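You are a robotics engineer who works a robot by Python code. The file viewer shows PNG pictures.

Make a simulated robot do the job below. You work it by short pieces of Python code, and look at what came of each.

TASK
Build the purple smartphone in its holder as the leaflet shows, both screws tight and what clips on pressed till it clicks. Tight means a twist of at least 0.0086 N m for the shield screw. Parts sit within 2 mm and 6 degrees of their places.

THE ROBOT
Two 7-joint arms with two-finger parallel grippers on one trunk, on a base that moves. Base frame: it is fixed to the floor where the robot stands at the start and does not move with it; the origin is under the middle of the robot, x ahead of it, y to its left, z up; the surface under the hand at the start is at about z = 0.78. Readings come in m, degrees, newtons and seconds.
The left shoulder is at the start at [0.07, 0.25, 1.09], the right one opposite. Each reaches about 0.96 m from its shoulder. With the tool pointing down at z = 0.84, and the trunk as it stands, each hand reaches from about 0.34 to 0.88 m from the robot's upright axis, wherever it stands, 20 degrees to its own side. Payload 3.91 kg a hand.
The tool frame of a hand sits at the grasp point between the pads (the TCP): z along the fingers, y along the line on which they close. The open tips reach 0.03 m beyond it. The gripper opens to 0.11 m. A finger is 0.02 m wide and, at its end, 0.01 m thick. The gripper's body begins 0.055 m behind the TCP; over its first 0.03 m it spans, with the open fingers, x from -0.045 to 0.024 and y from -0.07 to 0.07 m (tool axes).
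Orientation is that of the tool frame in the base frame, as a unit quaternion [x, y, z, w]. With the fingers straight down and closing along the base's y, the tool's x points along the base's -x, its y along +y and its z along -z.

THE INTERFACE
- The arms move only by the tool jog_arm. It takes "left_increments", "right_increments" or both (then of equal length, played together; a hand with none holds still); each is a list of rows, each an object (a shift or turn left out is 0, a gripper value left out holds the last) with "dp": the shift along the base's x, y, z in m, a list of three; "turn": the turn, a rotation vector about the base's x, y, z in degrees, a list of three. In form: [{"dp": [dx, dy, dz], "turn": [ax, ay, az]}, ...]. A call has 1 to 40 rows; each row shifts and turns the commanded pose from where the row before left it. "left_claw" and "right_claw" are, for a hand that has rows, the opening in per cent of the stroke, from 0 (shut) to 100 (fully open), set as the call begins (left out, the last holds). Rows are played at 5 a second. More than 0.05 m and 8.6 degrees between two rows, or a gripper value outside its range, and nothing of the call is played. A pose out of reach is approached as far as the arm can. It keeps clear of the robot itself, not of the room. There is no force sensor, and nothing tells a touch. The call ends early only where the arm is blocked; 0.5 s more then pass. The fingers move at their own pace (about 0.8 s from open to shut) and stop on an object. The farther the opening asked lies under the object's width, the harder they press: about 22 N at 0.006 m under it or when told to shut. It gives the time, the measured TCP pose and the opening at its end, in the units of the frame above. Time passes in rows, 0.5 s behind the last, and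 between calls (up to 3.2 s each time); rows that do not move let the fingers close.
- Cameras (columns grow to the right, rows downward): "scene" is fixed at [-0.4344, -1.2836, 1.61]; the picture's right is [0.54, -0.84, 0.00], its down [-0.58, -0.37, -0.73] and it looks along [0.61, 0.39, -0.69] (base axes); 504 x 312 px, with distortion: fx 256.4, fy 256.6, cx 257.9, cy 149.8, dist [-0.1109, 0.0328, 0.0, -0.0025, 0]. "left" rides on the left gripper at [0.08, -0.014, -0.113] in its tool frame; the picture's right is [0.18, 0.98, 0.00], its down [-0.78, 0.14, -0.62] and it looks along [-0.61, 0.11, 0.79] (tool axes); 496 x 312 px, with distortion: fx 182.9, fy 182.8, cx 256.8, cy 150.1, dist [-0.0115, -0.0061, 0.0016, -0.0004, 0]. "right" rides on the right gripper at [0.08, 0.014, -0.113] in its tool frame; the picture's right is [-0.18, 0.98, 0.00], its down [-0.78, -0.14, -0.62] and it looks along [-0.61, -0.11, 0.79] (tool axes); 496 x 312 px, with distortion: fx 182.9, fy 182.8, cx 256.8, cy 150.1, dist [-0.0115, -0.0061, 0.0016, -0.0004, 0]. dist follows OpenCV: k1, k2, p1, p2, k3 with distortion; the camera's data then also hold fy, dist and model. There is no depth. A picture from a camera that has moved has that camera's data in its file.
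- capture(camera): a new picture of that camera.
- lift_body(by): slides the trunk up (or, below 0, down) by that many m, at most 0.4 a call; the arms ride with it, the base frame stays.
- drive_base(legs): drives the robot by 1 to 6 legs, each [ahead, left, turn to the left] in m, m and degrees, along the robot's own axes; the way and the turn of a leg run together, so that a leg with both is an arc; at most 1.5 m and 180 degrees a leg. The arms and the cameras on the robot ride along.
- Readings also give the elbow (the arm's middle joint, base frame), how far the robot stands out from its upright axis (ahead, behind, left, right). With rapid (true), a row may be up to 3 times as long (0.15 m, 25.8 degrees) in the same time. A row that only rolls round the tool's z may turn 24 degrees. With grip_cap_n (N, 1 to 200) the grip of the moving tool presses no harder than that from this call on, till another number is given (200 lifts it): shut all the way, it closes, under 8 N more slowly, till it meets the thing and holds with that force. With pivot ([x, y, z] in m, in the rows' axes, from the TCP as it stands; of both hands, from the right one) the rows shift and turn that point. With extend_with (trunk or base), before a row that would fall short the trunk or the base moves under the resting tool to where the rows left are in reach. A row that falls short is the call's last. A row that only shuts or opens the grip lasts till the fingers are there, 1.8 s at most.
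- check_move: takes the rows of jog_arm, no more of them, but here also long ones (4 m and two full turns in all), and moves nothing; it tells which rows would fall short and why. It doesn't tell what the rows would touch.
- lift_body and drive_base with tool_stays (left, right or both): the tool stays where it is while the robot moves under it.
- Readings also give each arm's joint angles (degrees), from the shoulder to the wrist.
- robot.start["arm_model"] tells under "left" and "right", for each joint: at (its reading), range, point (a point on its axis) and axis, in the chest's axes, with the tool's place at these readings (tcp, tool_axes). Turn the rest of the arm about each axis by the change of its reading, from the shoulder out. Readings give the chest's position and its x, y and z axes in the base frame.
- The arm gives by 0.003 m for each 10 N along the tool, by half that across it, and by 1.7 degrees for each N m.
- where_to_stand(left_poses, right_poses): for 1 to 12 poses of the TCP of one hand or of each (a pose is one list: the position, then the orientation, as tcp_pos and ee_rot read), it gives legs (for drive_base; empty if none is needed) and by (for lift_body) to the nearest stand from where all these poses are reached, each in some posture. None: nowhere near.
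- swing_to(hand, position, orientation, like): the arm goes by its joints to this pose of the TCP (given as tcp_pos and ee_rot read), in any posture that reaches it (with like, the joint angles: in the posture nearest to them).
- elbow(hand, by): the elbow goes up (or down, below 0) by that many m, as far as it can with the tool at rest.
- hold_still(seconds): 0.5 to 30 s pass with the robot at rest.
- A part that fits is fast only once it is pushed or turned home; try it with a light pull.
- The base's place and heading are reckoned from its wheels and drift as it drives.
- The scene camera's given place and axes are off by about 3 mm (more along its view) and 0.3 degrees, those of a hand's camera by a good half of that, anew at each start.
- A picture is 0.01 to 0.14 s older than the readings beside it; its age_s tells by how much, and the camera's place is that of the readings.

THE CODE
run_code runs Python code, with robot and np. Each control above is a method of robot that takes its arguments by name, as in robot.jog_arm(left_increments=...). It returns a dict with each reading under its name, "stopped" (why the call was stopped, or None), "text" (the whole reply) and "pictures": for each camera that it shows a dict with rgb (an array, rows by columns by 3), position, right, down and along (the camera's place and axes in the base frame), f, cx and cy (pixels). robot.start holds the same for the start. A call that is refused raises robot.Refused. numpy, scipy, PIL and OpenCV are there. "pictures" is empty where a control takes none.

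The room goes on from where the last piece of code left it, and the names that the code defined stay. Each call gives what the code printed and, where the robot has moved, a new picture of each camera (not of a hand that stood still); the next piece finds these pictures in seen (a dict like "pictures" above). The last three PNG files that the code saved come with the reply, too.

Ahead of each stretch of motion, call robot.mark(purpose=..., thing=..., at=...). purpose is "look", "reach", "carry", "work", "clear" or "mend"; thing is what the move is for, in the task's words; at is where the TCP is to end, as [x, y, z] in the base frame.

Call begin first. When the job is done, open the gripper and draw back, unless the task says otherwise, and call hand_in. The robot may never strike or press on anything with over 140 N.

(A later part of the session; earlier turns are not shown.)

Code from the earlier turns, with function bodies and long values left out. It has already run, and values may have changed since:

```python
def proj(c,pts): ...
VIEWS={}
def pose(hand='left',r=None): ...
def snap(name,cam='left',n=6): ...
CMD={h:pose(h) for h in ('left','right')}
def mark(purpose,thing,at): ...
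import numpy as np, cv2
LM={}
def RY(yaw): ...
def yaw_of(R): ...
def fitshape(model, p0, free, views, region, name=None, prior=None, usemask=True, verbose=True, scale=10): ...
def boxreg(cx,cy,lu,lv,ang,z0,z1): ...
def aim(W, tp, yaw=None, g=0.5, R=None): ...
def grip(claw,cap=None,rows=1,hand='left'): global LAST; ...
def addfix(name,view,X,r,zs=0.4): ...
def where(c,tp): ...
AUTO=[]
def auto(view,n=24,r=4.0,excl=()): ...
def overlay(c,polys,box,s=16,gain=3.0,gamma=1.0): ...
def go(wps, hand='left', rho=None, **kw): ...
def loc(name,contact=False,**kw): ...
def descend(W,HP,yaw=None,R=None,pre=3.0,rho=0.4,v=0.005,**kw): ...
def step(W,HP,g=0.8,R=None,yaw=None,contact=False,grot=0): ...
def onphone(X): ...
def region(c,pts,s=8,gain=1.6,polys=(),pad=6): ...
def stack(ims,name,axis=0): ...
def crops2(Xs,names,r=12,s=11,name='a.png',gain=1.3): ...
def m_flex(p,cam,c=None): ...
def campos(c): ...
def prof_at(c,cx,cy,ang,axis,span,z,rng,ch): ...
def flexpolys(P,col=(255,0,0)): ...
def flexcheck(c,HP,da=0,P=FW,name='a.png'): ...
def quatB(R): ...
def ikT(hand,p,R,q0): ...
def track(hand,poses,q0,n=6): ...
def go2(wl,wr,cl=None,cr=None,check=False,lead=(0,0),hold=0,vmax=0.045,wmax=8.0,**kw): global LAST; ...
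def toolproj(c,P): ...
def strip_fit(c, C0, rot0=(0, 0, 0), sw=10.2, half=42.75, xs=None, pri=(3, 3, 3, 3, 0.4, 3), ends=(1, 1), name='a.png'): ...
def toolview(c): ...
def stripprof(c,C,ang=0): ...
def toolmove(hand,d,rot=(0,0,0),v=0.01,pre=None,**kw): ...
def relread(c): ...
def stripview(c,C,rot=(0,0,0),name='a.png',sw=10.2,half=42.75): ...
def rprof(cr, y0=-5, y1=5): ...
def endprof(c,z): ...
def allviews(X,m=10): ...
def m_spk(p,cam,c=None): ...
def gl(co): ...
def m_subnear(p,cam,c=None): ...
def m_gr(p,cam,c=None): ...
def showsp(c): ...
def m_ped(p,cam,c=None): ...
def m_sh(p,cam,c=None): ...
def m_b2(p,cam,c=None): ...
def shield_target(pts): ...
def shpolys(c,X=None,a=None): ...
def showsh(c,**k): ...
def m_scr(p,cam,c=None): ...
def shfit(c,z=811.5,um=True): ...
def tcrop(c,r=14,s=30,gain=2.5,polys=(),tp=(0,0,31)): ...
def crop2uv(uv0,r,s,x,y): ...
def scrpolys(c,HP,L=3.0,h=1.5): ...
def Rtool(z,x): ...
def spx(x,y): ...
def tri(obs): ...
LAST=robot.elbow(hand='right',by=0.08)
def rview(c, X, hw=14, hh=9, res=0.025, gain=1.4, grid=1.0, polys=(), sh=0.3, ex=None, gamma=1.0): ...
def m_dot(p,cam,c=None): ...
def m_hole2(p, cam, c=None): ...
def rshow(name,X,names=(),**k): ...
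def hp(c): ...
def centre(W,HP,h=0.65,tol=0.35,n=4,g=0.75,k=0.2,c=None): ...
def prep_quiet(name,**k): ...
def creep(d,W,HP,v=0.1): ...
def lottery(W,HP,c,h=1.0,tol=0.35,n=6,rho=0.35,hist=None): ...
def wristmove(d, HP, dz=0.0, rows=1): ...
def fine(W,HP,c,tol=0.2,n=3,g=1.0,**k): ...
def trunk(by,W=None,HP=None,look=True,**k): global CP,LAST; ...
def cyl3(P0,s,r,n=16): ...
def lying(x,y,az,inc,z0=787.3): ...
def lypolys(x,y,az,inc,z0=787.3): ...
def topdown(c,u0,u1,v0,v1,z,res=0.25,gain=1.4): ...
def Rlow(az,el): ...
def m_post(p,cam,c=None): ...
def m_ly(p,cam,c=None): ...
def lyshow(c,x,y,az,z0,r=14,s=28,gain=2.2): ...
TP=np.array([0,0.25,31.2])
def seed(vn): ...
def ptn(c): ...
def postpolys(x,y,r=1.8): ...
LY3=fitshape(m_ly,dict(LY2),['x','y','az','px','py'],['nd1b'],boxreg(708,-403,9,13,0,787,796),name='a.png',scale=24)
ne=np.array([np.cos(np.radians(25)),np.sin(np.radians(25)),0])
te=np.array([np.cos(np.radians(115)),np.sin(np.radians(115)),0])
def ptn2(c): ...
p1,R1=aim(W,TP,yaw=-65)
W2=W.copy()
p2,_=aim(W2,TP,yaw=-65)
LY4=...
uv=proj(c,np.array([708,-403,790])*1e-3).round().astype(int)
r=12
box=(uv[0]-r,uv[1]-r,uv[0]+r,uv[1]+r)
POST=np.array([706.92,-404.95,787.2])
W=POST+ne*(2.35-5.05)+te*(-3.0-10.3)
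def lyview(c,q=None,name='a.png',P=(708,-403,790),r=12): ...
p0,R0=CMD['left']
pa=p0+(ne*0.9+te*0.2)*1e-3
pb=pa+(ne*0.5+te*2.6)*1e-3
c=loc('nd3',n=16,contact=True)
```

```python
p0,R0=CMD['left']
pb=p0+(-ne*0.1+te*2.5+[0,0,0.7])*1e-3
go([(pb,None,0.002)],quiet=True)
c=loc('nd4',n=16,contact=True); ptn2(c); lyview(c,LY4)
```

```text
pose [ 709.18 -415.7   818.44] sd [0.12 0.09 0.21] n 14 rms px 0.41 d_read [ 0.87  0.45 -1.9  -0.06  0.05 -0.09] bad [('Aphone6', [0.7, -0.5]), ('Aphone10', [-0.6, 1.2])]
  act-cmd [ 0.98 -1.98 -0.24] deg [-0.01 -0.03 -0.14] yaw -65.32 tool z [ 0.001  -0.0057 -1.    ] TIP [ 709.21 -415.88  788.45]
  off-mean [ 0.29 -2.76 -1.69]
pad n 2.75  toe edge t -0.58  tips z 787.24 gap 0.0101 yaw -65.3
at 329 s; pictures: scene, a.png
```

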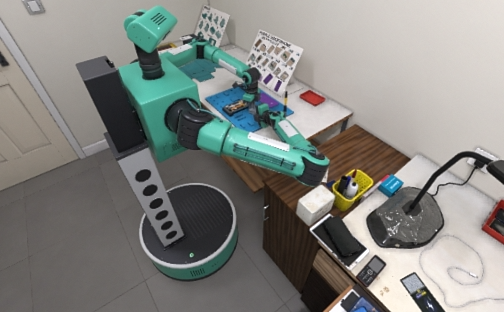

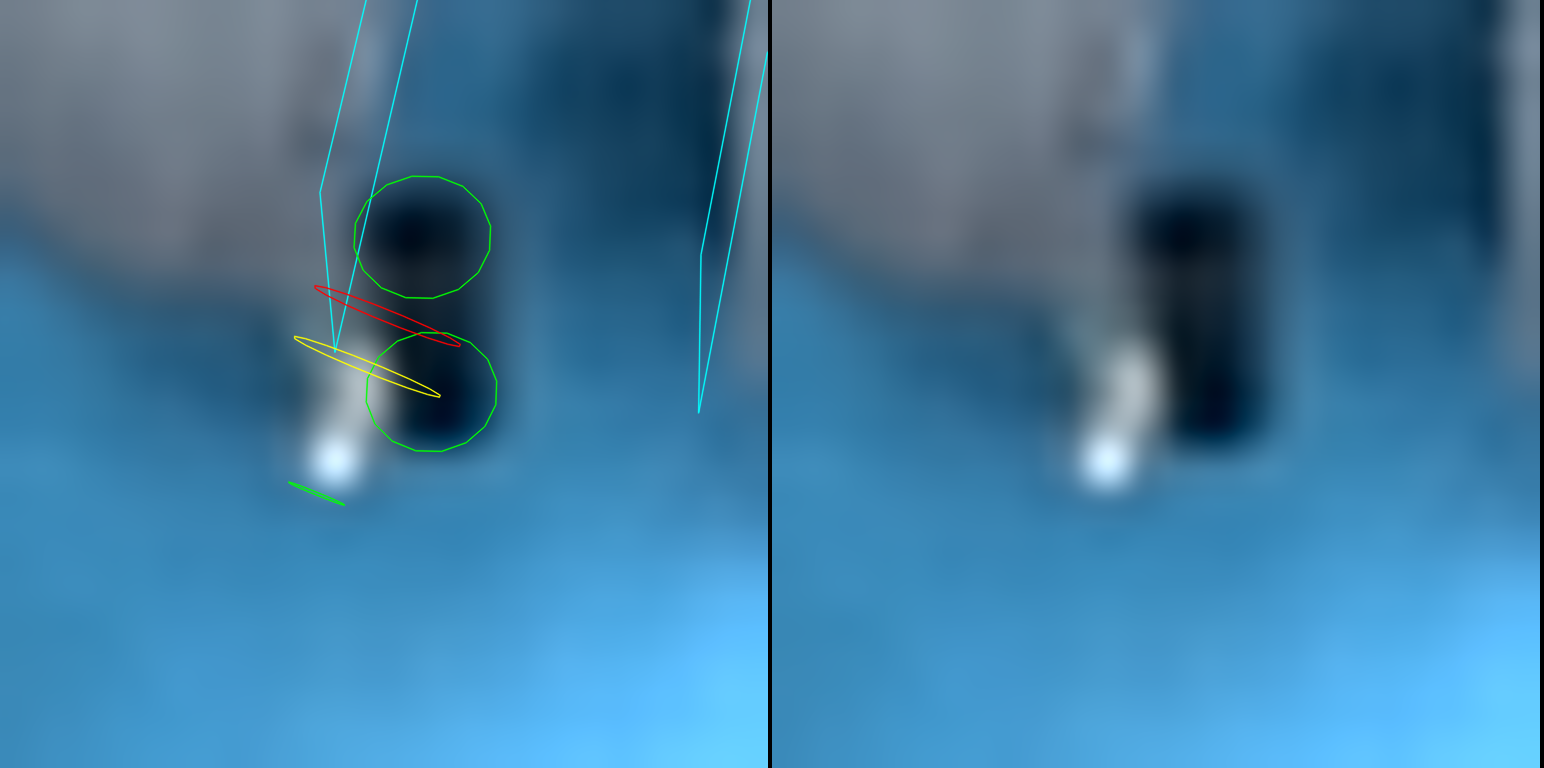

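```python
p0,R0=CMD['left']
pb=p0+(ne*0.2+te*2.5+[0,0,0.5])*1e-3
go([(pb,None,0.002)],quiet=True)
c=loc('nd5',n=16,contact=True); ptn2(c); lyview(c,LY4)
for k in list(VIEWS)[-7:]:
    v_=VIEWS[k]
    if v_['cam']=='left': print(k,v_['q'],v_['R'][:,2].round(4),(v_['tcp']*1e3).round(1),v_['off'].round(1))
```

```text
pose [ 709.15 -415.28  820.22] sd [0.12 0.09 0.21] n 13 rms px 0.34 d_read [ 1.04 -0.39 -1.81 -0.07  0.06 -0.01] bad []
  act-cmd [ 0.85 -1.92  1.27] deg [-0.01 -0.07 -0.03] yaw -65.34 tool z [ 0.0022 -0.0059 -1.    ] TIP [ 709.21 -415.45  790.22]
  off-mean [ 1.14 -4.68 -0.42]
pad n 2.89  toe edge t -0.20  tips z 789.02 gap 0.01 yaw -65.3
nd1b [  86.4   25.5  -95.   103.7  -94.6   84.4 -131.2] [-0.0061  0.0008 -1.    ] [ 717.9 -413.3  831.4] [-1.3  1.  -0.9]
nd2 [  86.7   25.   -96.8  104.7  -95.3   82.5 -165.1] [ 0.0004 -0.0047 -1.    ] [ 710.  -417.4  825.1] [-0.7  0.8 -1.4]
d_123 [  86.3   25.1  -97.   105.   -95.7   82.3 -164.8] [ 0.     -0.0043 -1.    ] [ 708.3 -417.5  820.6] [-1.8  1.  -0.6]
nd3 [  86.3   25.4  -97.1  104.9  -95.8   82.1 -165.1] [ 0.0005 -0.0055 -1.    ] [ 708.2 -416.2  820.1] [-0.7 -0.8 -1.4]
nd4 [  86.3   25.4  -97.1  105.2  -95.8   82.2 -165.1] [ 0.001  -0.0057 -1.    ] [ 708.  -416.   820.5] [ 0.3 -2.8 -1.7]
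nd5 [  86.5   25.7  -97.   105.4  -95.8   82.2 -165.1] [ 0.0022 -0.0059 -1.    ] [ 708.1 -414.5  822. ] [ 1.1 -4.7 -0.4]
at 330 s; pictures: scene, a.png
```

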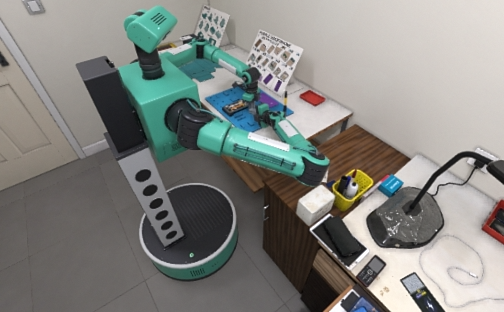

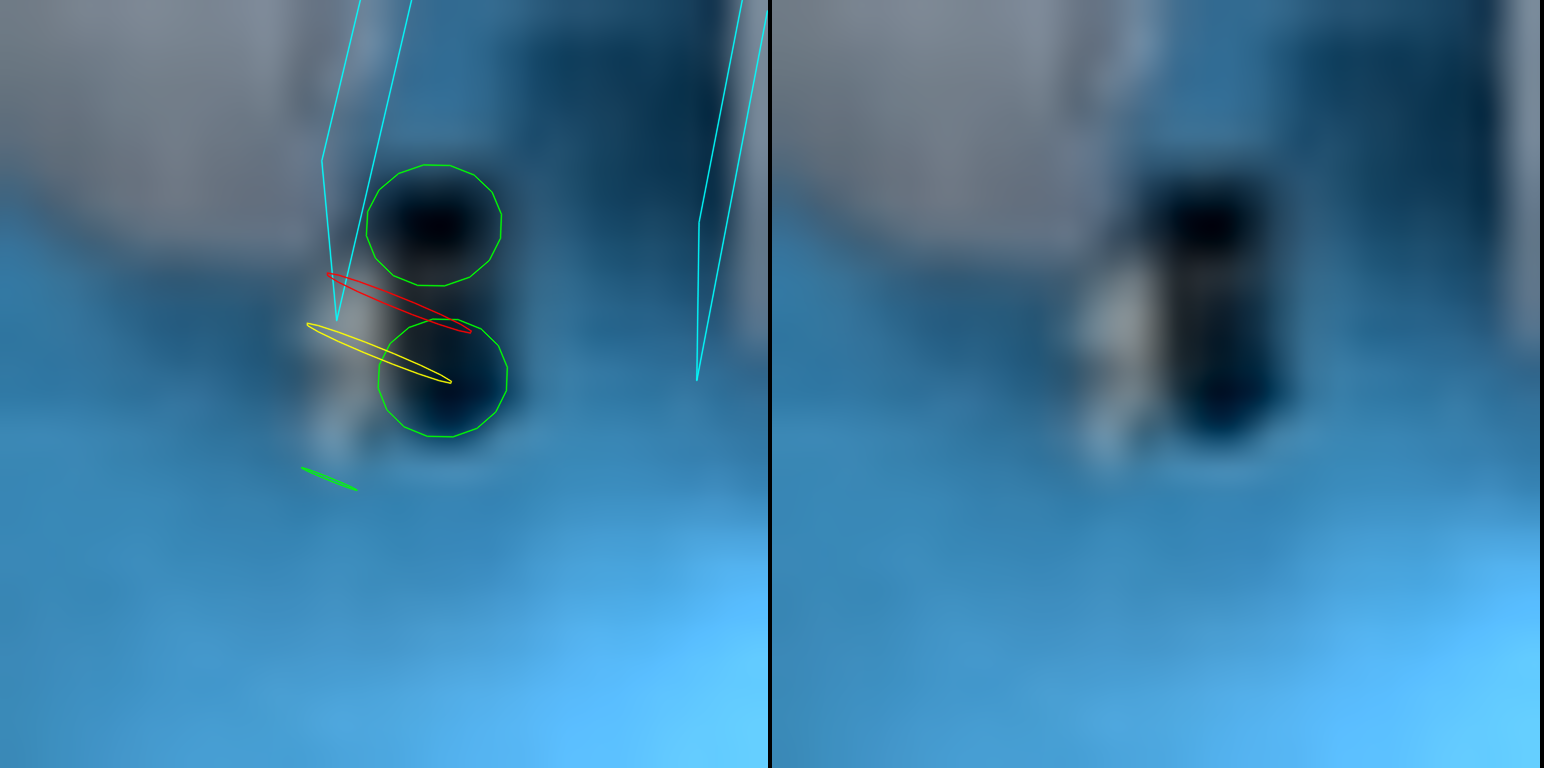

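```python
cr=snap('R36','right',n=12)
stack([cv2.resize(np.clip(cr['f32']*1.5,0,255).astype(np.uint8),None,fx=3,fy=3,interpolation=cv2.INTER_CUBIC)],'a.png')
cs=snap('S10','scene',n=8)
stack([cv2.resize(np.clip(cs['f32'][60:150,210:330]*1.3,0,255).astype(np.uint8),None,fx=10,fy=10,interpolation=cv2.INTER_CUBIC)],'b.png')
print(pose('right')[0]*1e3, CMD['right'][0]*1e3); print(LAST['text'][:1500])
```

```text
[ 658.40473105 -501.13442322  863.2       ] [ 658.  -502.3  866. ]
clock: 329.9
left_tcp_pos: [0.5236, -0.6317, 0.822]
left_ee_rot: [0.678, 0.735, -0.001, 0.002]
left_finger_gap: 0.01
left_joint angles: [86.5, 25.7, -97.0, 105.4, -95.8, 82.2, -165.1]
left_elbow: [0.5663, -0.2641, 1.0639]
right_tcp_pos: [0.4473, -0.6961, 0.8632]
right_ee_rot: [0.782, -0.14, 0.106, -0.598]
right_finger_gap: 0.0
right_joint angles: [69.6, 51.8, -93.5, 117.4, -33.8, 21.4, 8.2]
right_elbow: [0.1256, -1.1239, 0.9966]
left joints allow a turn about the tool's z of: [0.0, -340.0]
trunk travel left (down, up): [-0.524, 0.416]
robot x, y, heading: [0.0161, -0.4977, -19.6]
stands out: [0.586, 0.29, 0.472, 0.624]
chest position: [0.0184, -0.501, 1.0879]
chest axes: [[0.9407, -0.3393, -0.0044], [0.3393, 0.9407, 0.0015], [0.0036, -0.0029, 1.0]]
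at 330 s; pictures: a.png, b.png
```

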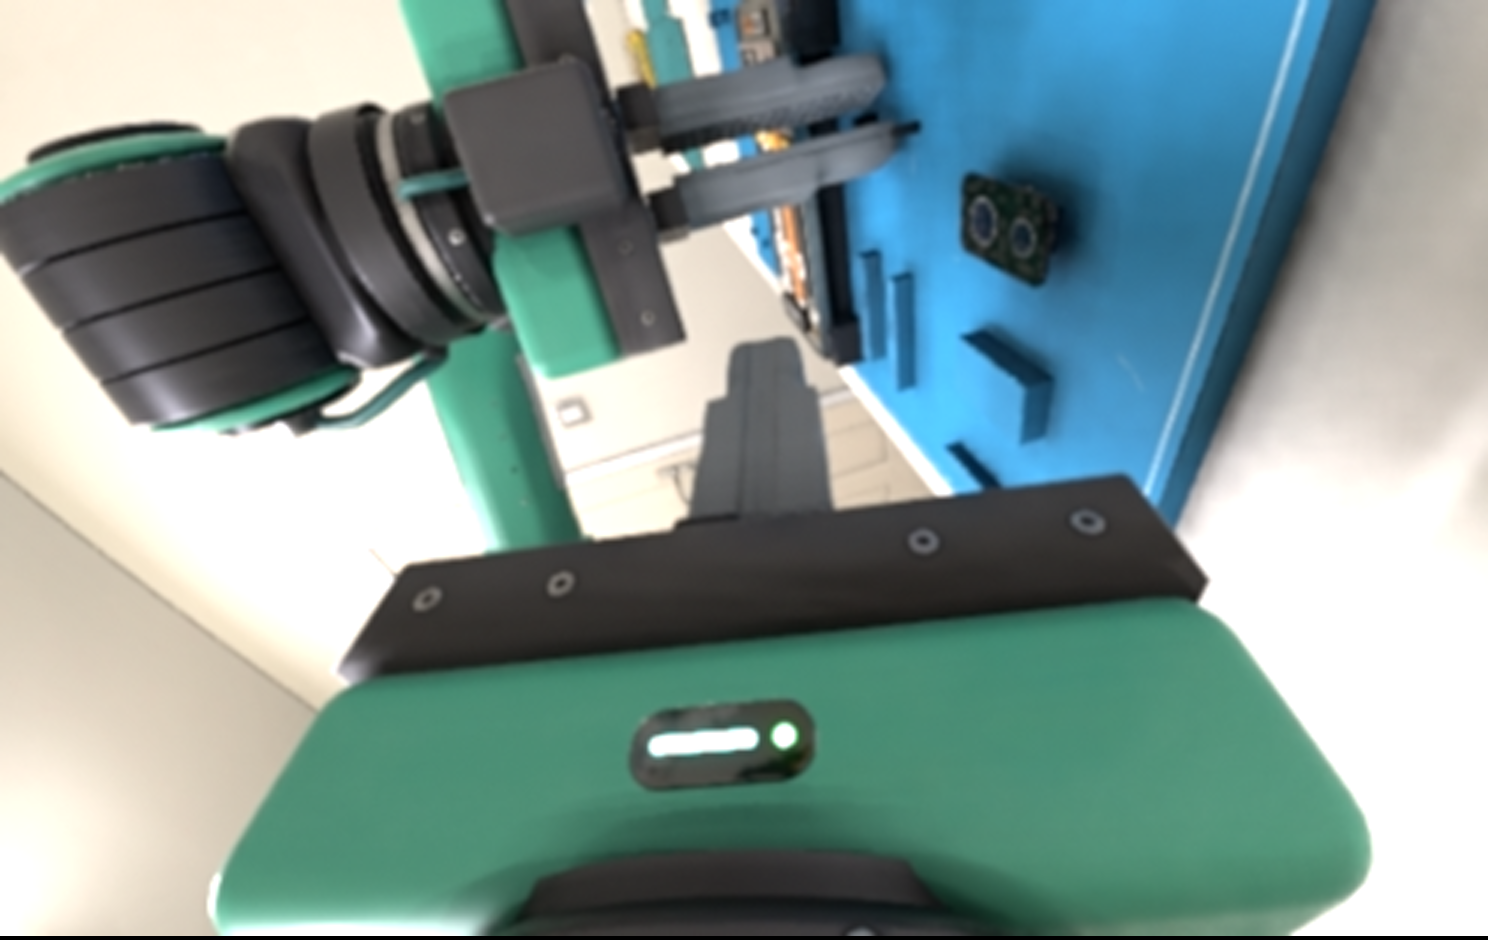

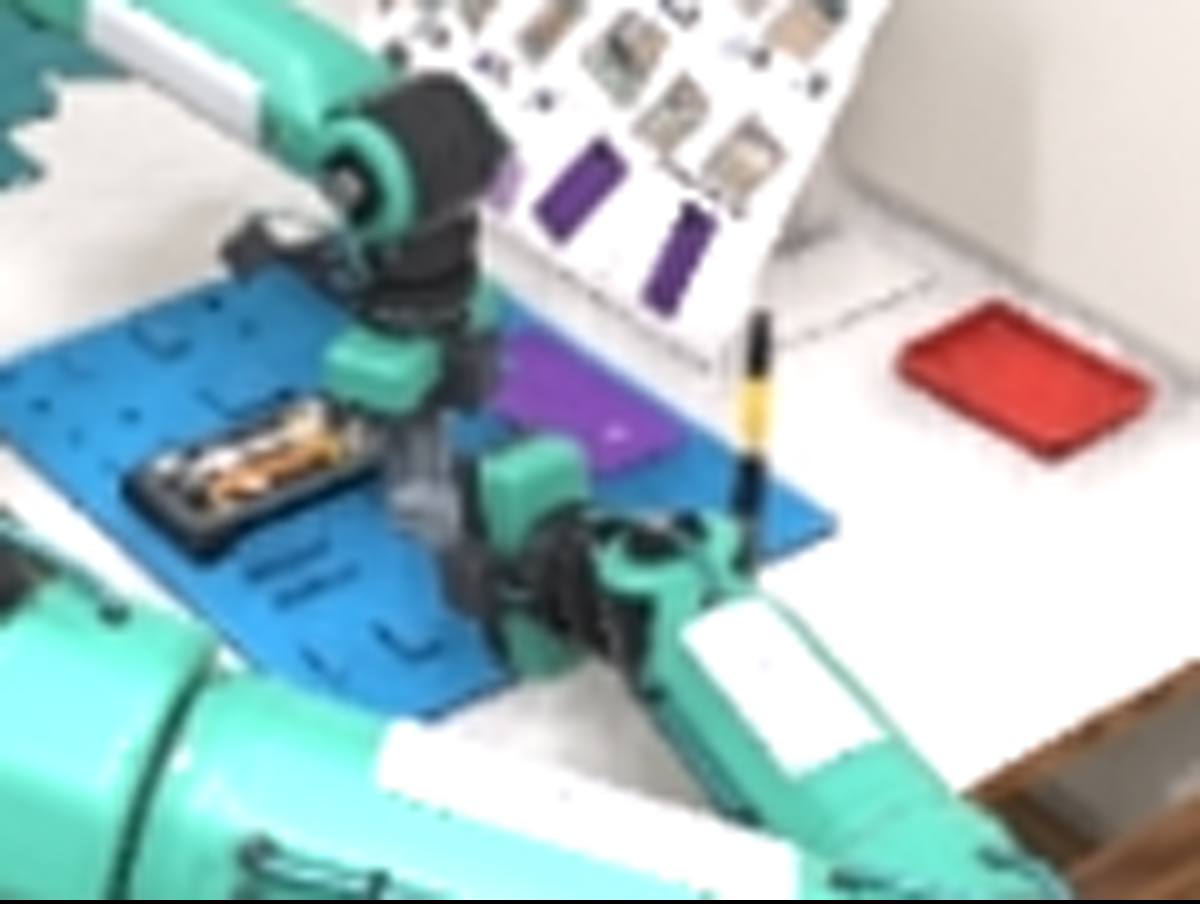

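```python
ims=[]
for k,X in (('R21',[706.1,-437.6,822]),('R22',[728,-425,886]),('R32',[707.3,-390.3,804]),('R23',[728.2,-357.9,838])):
    ims.append(rview(VIEWS[k],X,hw=20,hh=14,res=0.05,gain=1.8))
stack([np.concatenate(ims[:2],1),np.concatenate(ims[2:],1)],'a.png')
```

```text
at 330 s; pictures: a.png
```

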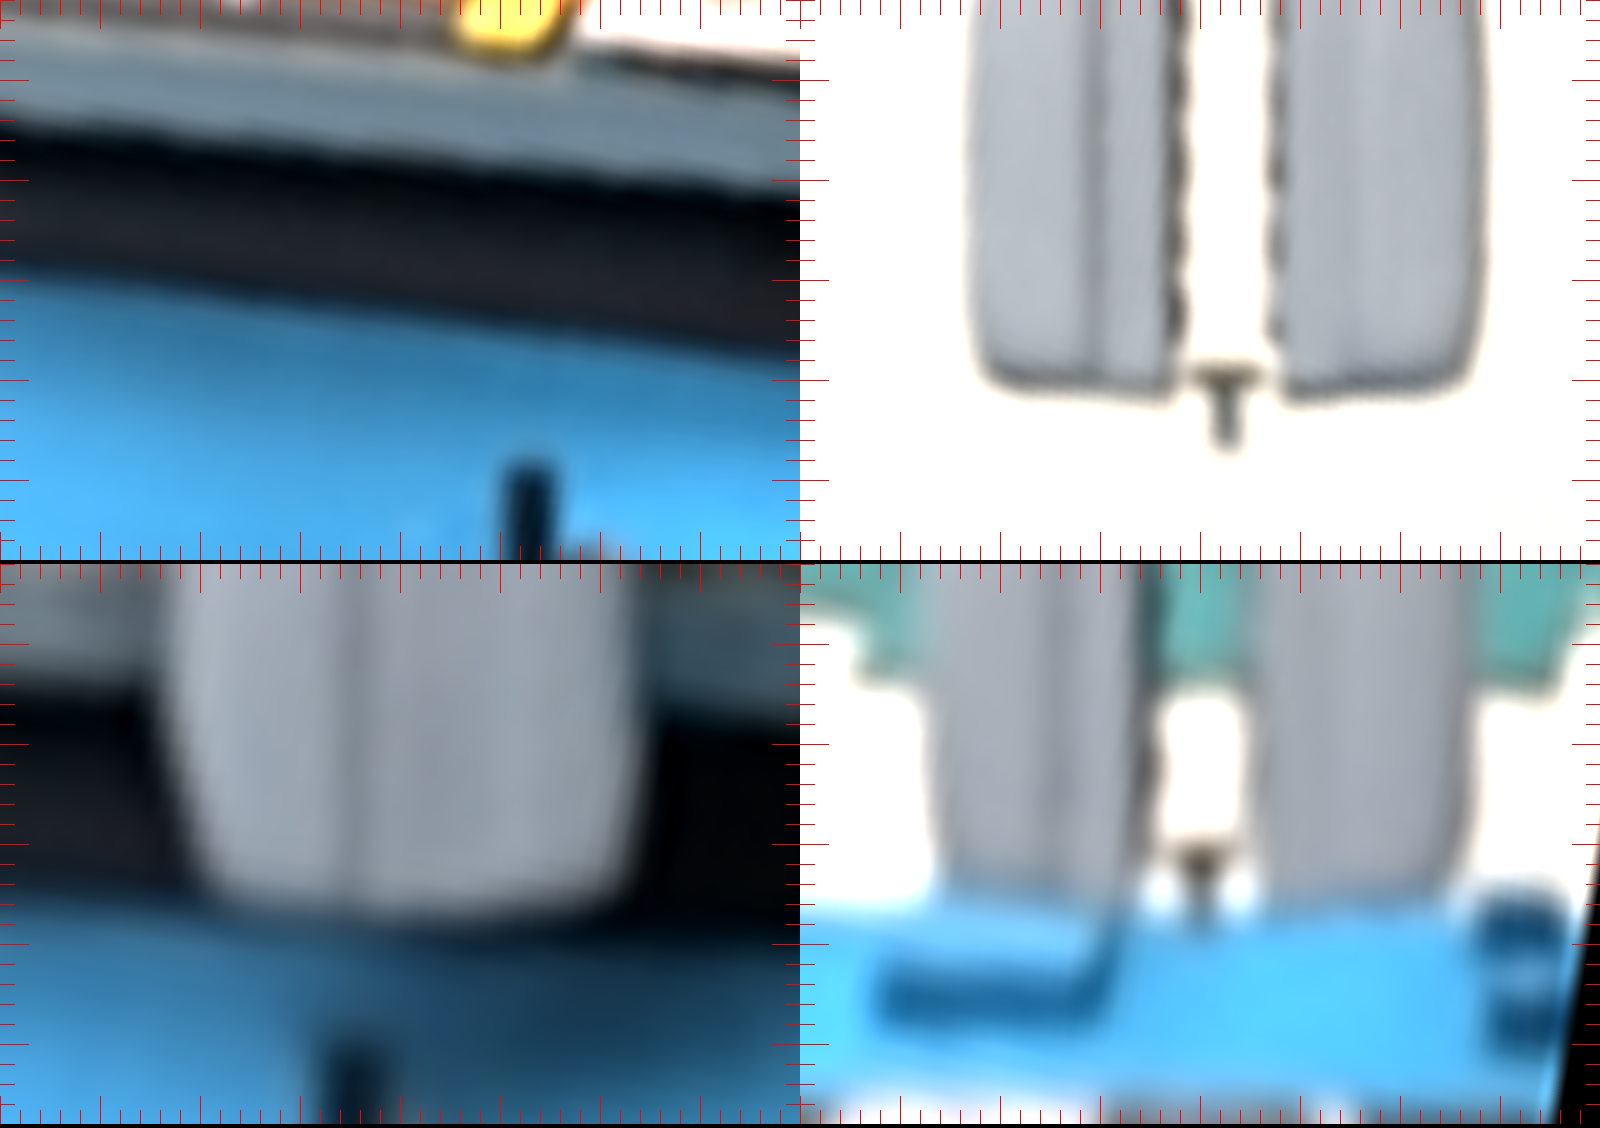

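```python
ims=[rview(VIEWS['R21'],[728,-425,890],hw=20,hh=16,res=0.04,gain=1.2), rview(cr,[709,-415,797],hw=24,hh=16,res=0.04*1.0,gain=1.8)]
stack(ims,'a.png',axis=0)
```

```text
at 330 s; pictures: a.png
```

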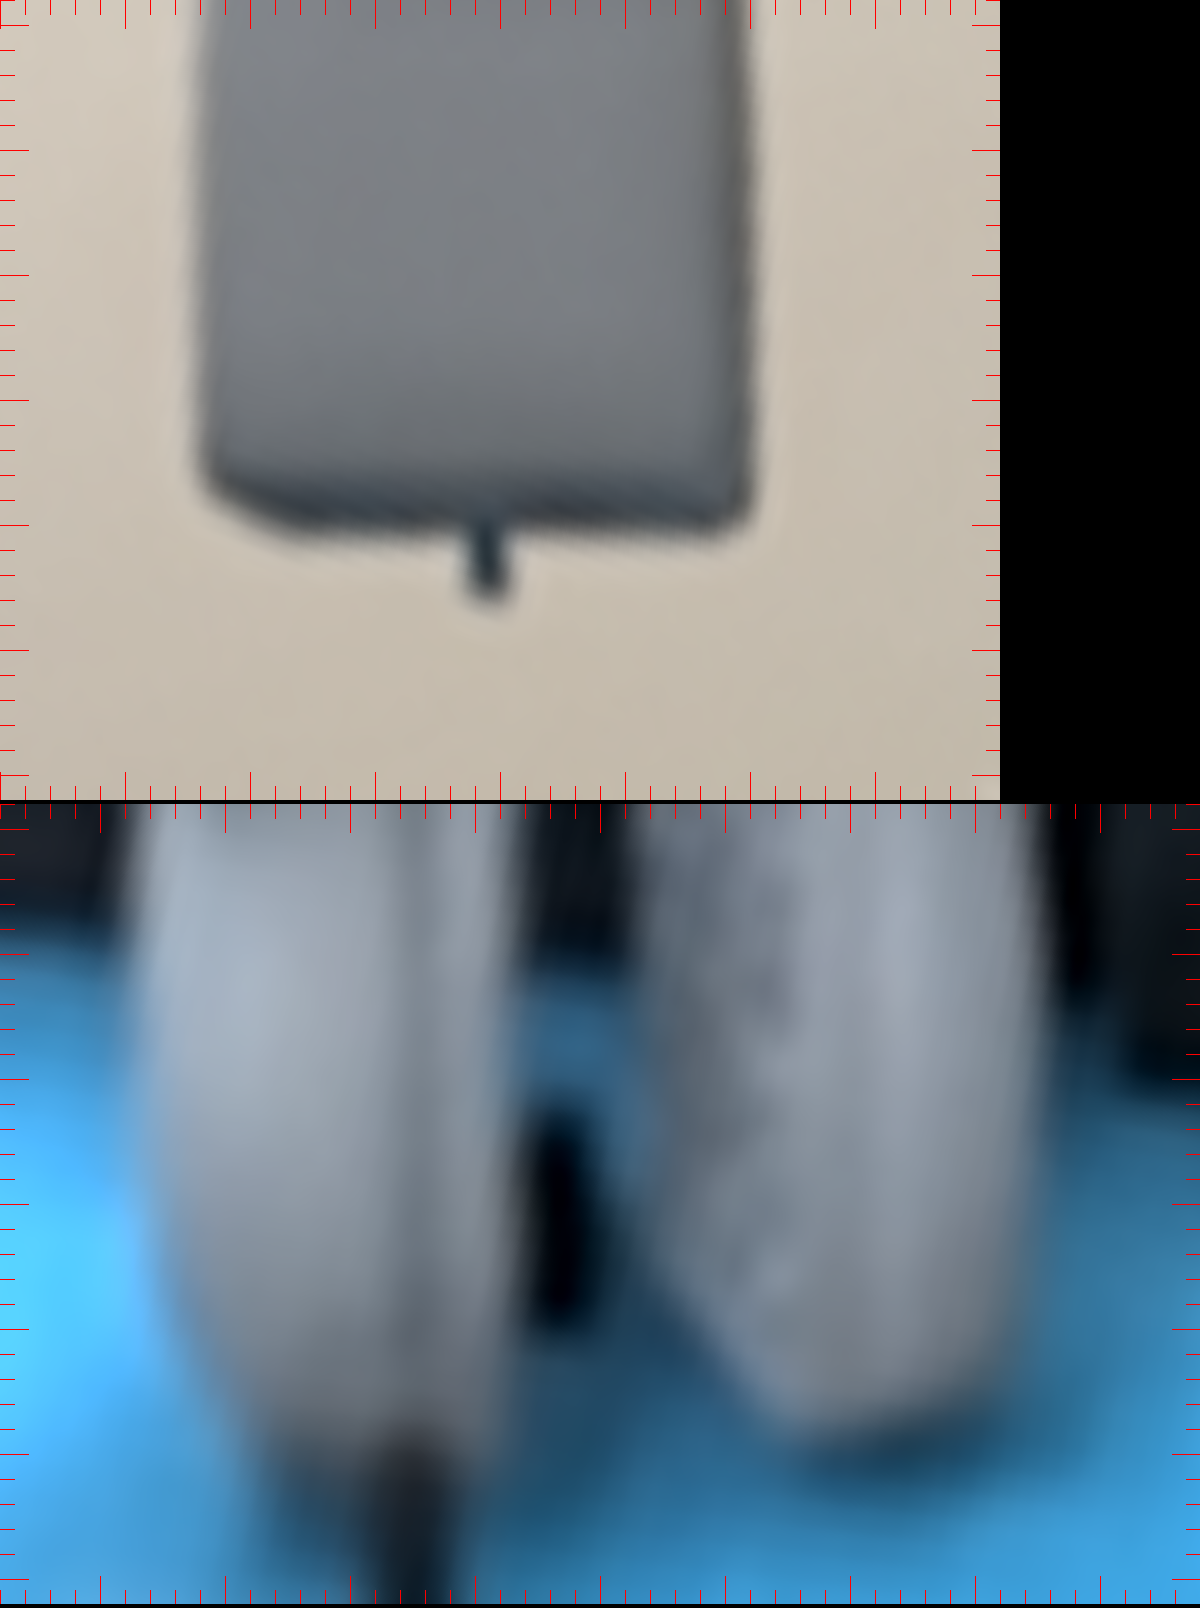

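```python
p0,R0=CMD['left']
pa=p0-te*6.0e-3+[0,0,0.5e-3]+ne*0.3e-3
pb=pa+[0,0,10e-3]+ne*1.0e-3
ne=np.array([np.cos(np.radians(22)),np.sin(np.radians(22)),0]); te=np.array([np.cos(np.radians(112)),np.sin(np.radians(112)),0])
lag=np.array([1.1,-4.7,0])*1e-3   # the arm stands this far behind its aim
W=POST+ne*(3.0+10.3)+te*1.5; W[2]=799.0
p1,R1=aim(W,TP,yaw=22); p1=p1+lag
pm=(pb+p1)/2+[0,0,0.003]
mark('mend','dropped screw: pinch it end to end and draw it out of the post',p1)
go([(pa,None,0.003),(pb,None,0.006),(pm,RY(-20),0.02),(p1,R1,0.02)],hold=1)
c=loc('pe1',n=16)
def ptn3(c):
    e=where(c,TP)-POST; g=c['gap']*500; print('toe edge n %.2f  pads t %.2f %.2f  tips z %.2f'%(e@ne-10.3,e@te-g,e@te+g,e[2]+787.2),'gap',c['gap'],'yaw %.1f'%yaw_of(c['R']))
ptn3(c); lyview(c,LY4,r=14)
cr=rshow('R37',[708,-404,790],names=['R34'])
```

```text
t=333.9 p [ 0.7195 -0.3995  0.8303] err mm [-0.4  4.   0.1] deg [0.05 0.51 0.18] gap 0.0101 q [85.1, 27.4, -93.9, 104.4, -95.6, 85.2, -80.5]
pose [ 719.91 -399.7   829.82] sd [0.16 0.15 0.41] n 7 rms px 0.39 d_read [ 0.64 -0.85 -1.38 -0.01 -0.05  0.09] bad [('Afped2', [-0.8, -0.0])]
  act-cmd [ 0.03  3.81 -0.38] deg [0.07 0.43 0.35] yaw 22.35 tool z [-0.0074  0.0012 -1.    ] TIP [ 719.69 -399.66  799.82]
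  off-mean [ 1.17 -0.87 -0.8 ]
toe edge n 3.51  pads t -4.67 5.43  tips z 798.62 gap 0.0101 yaw 22.3
at 334 s; pictures: scene, left, a.png, b.png
```

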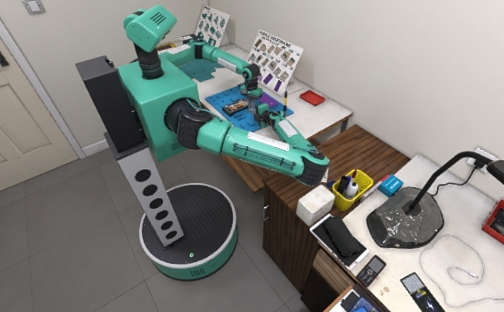

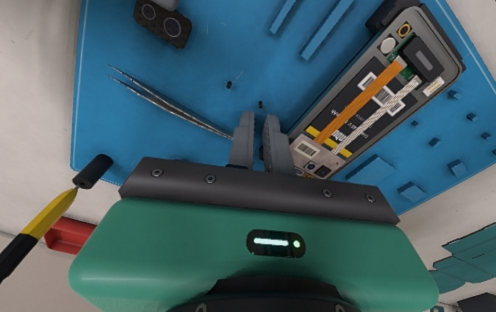

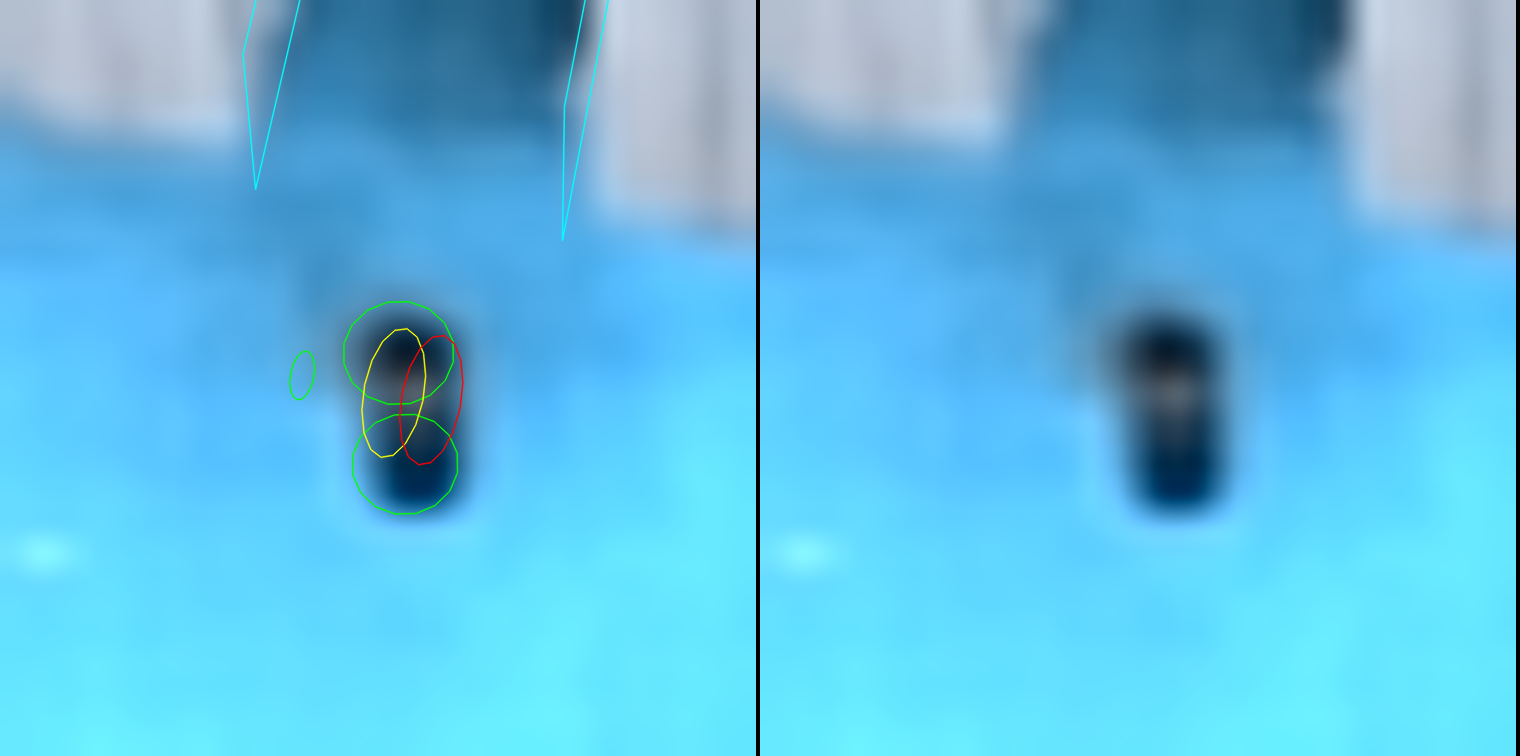

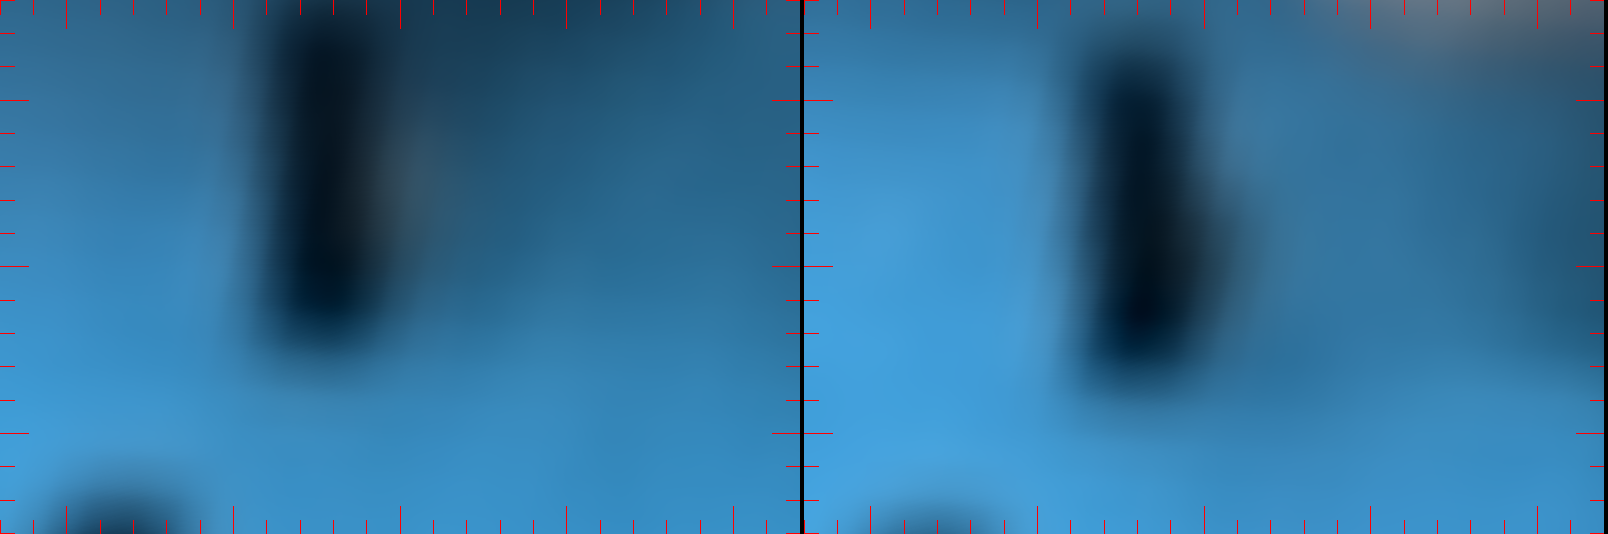

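```python
ims=[topdown(VIEWS[k],690,760,-420,-355,787,res=0.1,gain=2.2) for k in ('Lb1','nd1b','pe1')]
stack(ims,'a.png',axis=1)
```

```text
at 334 s; pictures: a.png
```

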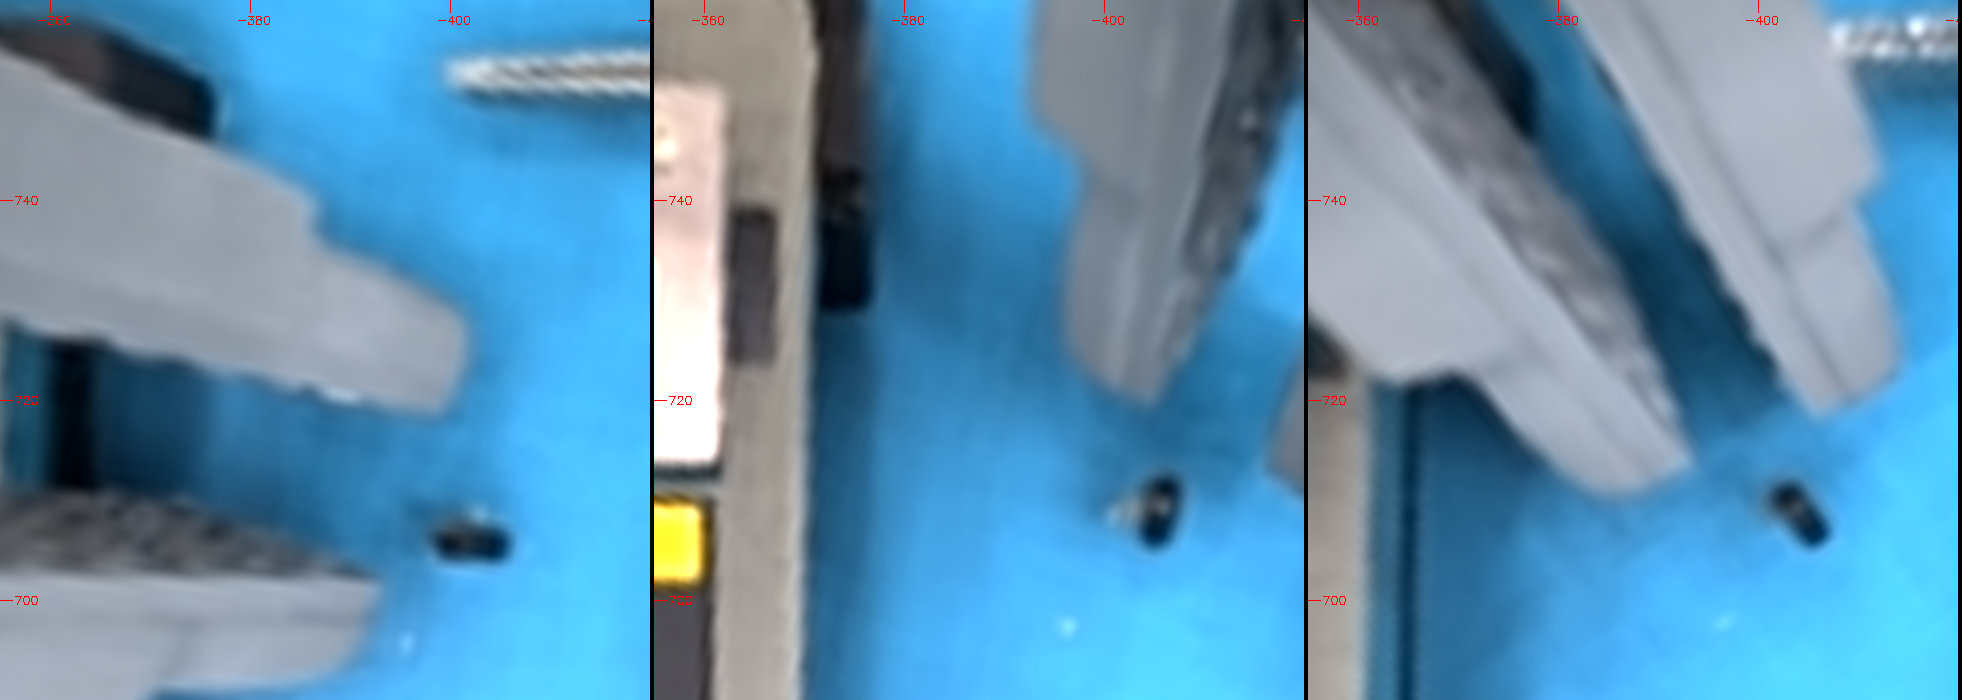

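```python
YW=32
ne=np.array([np.cos(np.radians(YW)),np.sin(np.radians(YW)),0]); te=np.array([-ne[1],ne[0],0])
B,s=lying(LY4['x'],LY4['y'],LY4['az'],20,787.0)
Hd=np.r_[cyl3(B,s,2.15),cyl3(B-1.45*s,s,2.15)]-POST; Tp=cyl3(B+3.6*s,s,0.82)-POST
i=np.argmin(Hd@te+10*(Hd@ne<1.9)); j=np.argmax(Tp@te-10*(Tp@ne<2.4))
print('head contact n,t,z',Hd[i]@ne,Hd[i]@te,Hd[i,2],'nmax',(Hd@ne).max(),' tip',Tp[j]@ne,Tp[j]@te,Tp[j,2],'nmax',(Tp@ne).max())
tc=(Hd[i]@te+Tp[j]@te)/2; print(tc)
auto('pe1',excl=('batt','flex','spk','shped','shield'))
addfix('Apost2','pe1',[706.2,-437.1,792],3.5,zs=1.0); LM['Apost2']['sig']=0.1; AUTO.append('Apost2'); VIEWS['pe1']['obs'].pop('Apost2',None)
W=POST+ne*(1.9+10.3)+te*tc; W[2]=789.0
c=descend(W,TP,yaw=YW,rho=0.4,pre=7.5); ptn3(c); lyview(c,LY4,r=14)
q=fitshape(m_post,dict(x=706.9,y=-405,r=1.8,z=795.9),['x','y'],[list(VIEWS)[-1]],boxreg(706.5,-405.3,5,5,0,787,794))
```

```text
head contact n,t,z 2.4509687247036247 -1.9251165346513874 0.8876728400762204 nmax 3.6814963071812703  tip 2.5980080673448818 3.894039100496308 1.3009600976580487 nmax 3.576866388706727
0.9844612829224603
auto {'phone': 10, 'fped': 2, 'deco': 5}
pose [ 716.41 -398.48  819.7 ] sd [0.07 0.1  0.17] n 17 rms px 0.32 d_read [ 1.1  -0.52 -1.66 -0.07  0.    0.03] bad [('ped1', [0.8, -1.5])]
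  act-cmd [-0.47 -0.62 -0.5 ] deg [-0.32  0.15 -0.21] yaw 31.78 tool z [-0.0026 -0.0056 -1.    ] TIP [ 716.33 -398.65  789.7 ]
  off-mean [-0.05 -0.89 -0.82]
   -> point [ 716.19 -398.44  788.5 ] err [-0.55 -0.79 -0.5 ] in tool [ 0.88 -0.38  0.51] gap 0.0101
toe edge n 1.01  pads t -4.45 5.65  tips z 788.50 gap 0.0101 yaw 31.8
x=707.01(0.05) y=-405.28(0.05) rms 2.4
at 335 s; pictures: scene, left, a.png
```

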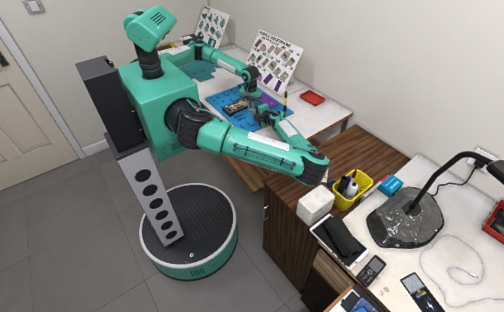

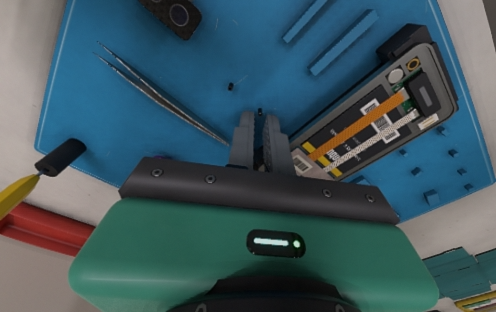

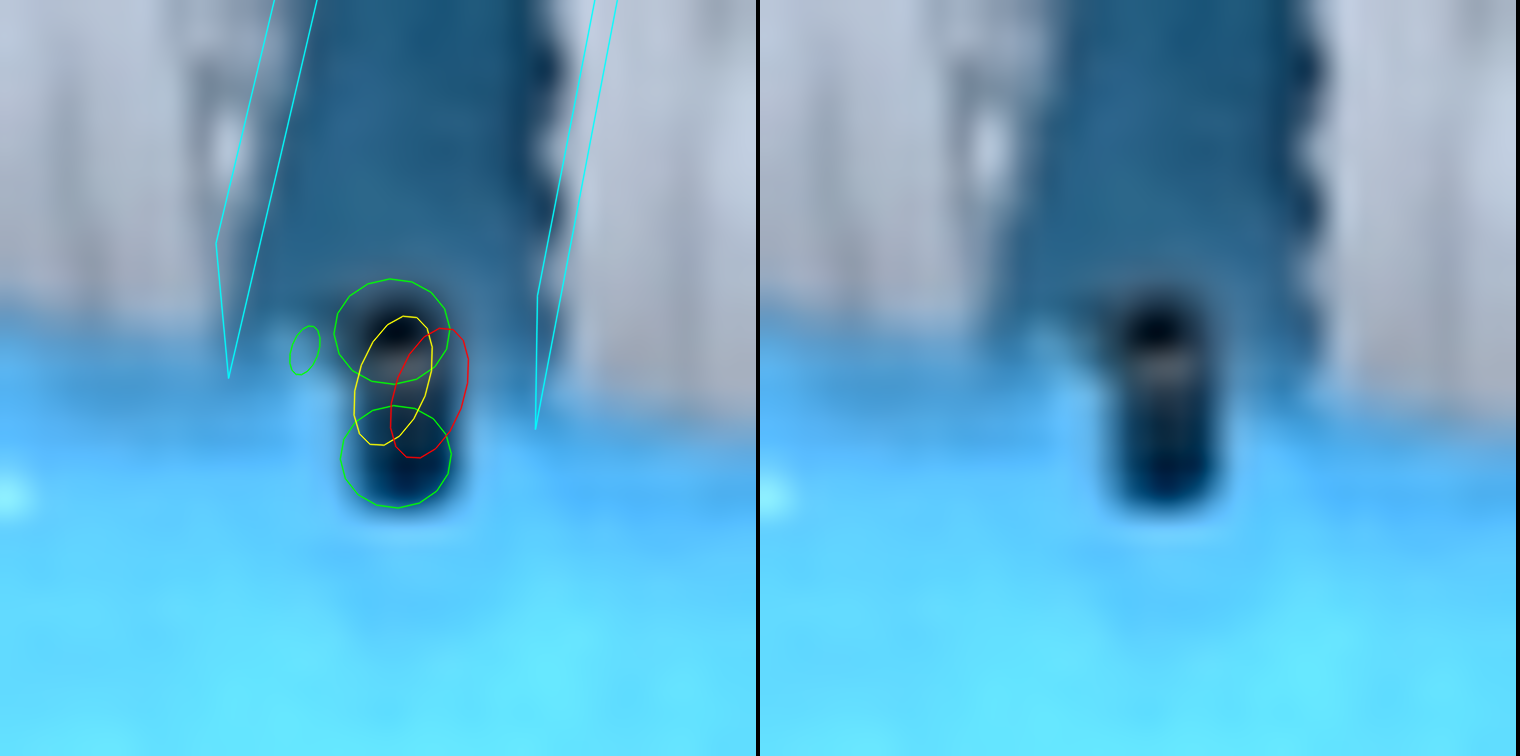

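```python
POST=np.array([707.01,-405.28,787.2])
W=POST+ne*(1.45+10.3)+te*1.0; W[2]=786.6
c=step(W,TP,g=0.7,contact=True); ptn3(c)
cr=rshow('R38',[708,-404,790],hw=16,hh=10)
```

```text
pose [ 716.54 -398.28  817.89] sd [0.06 0.1  0.16] n 17 rms px 0.28 d_read [ 0.59  0.24 -1.54 -0.09 -0.01  0.04] bad [('ped1', [0.7, -1.3])]
  act-cmd [-0.04  0.03  0.09] deg [ 0.03 -0.    0.  ] yaw 31.79 tool z [-0.0026 -0.005  -1.    ] TIP [ 716.47 -398.43  787.89]
  off-mean [-0.11 -0.75 -0.57]
   -> point [ 716.33 -398.22  786.69] err [-0.11 -0.02  0.09] gap 0.0101
toe edge n 1.34  pads t -4.01 6.09  tips z 786.69 gap 0.0101 yaw 31.8
at 336 s; pictures: scene, b.png
```

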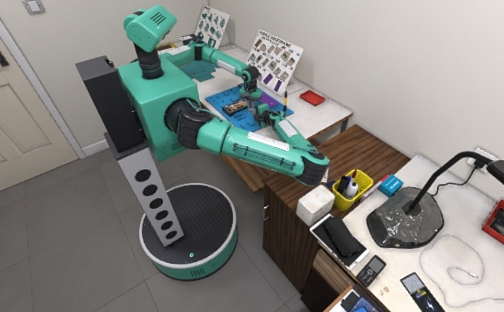

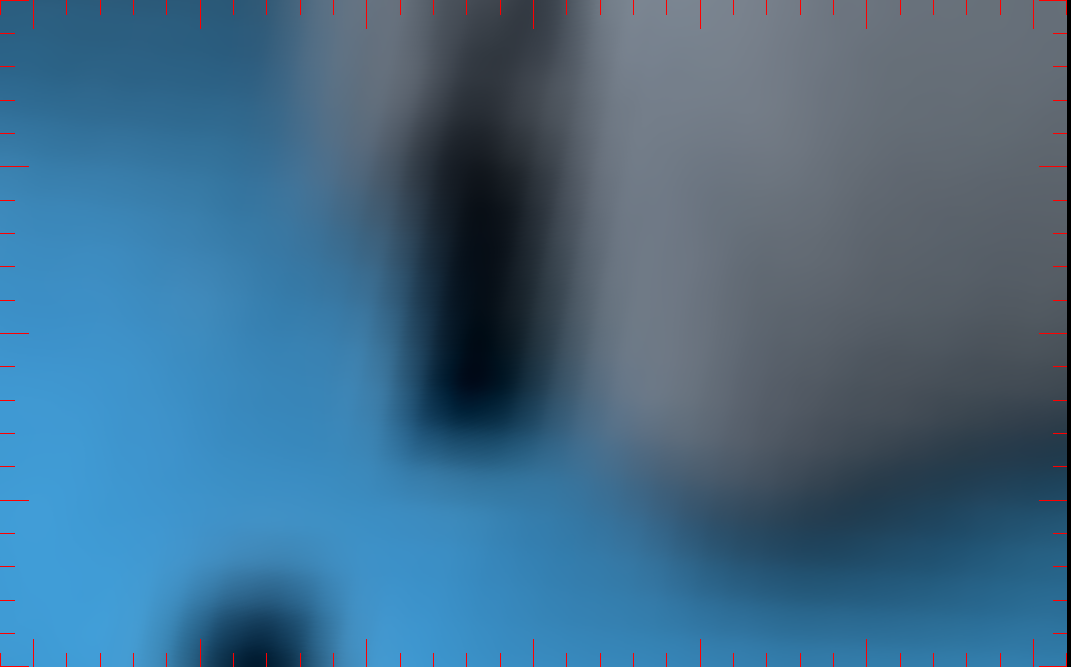

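```python
grip(2.0,200)
c=loc('pe2',n=12,contact=True); ptn3(c); lyview(c,LY4,r=14)
```

```text
t=336.4 gap 0.0043 None
pose [ 716.69 -398.25  817.81] sd [0.07 0.1  0.17] n 18 rms px 0.41 d_read [ 0.49 -0.07 -2.26 -0.02  0.    0.02] bad [('ped1', [0.7, -1.3]), ('peg1b', [1.8, 0.3])]
  act-cmd [ 0.15  0.03 -0.08] deg [ 0.19  0.22 -0.01] yaw 31.78 tool z [-0.0063 -0.0018 -1.    ] TIP [ 716.5  -398.31  787.82]
  off-mean [ 0.05 -0.73 -0.65]
toe edge n 1.44  pads t -1.02 3.28  tips z 786.62 gap 0.0043 yaw 31.8
at 336 s; pictures: scene, left, a.png
```

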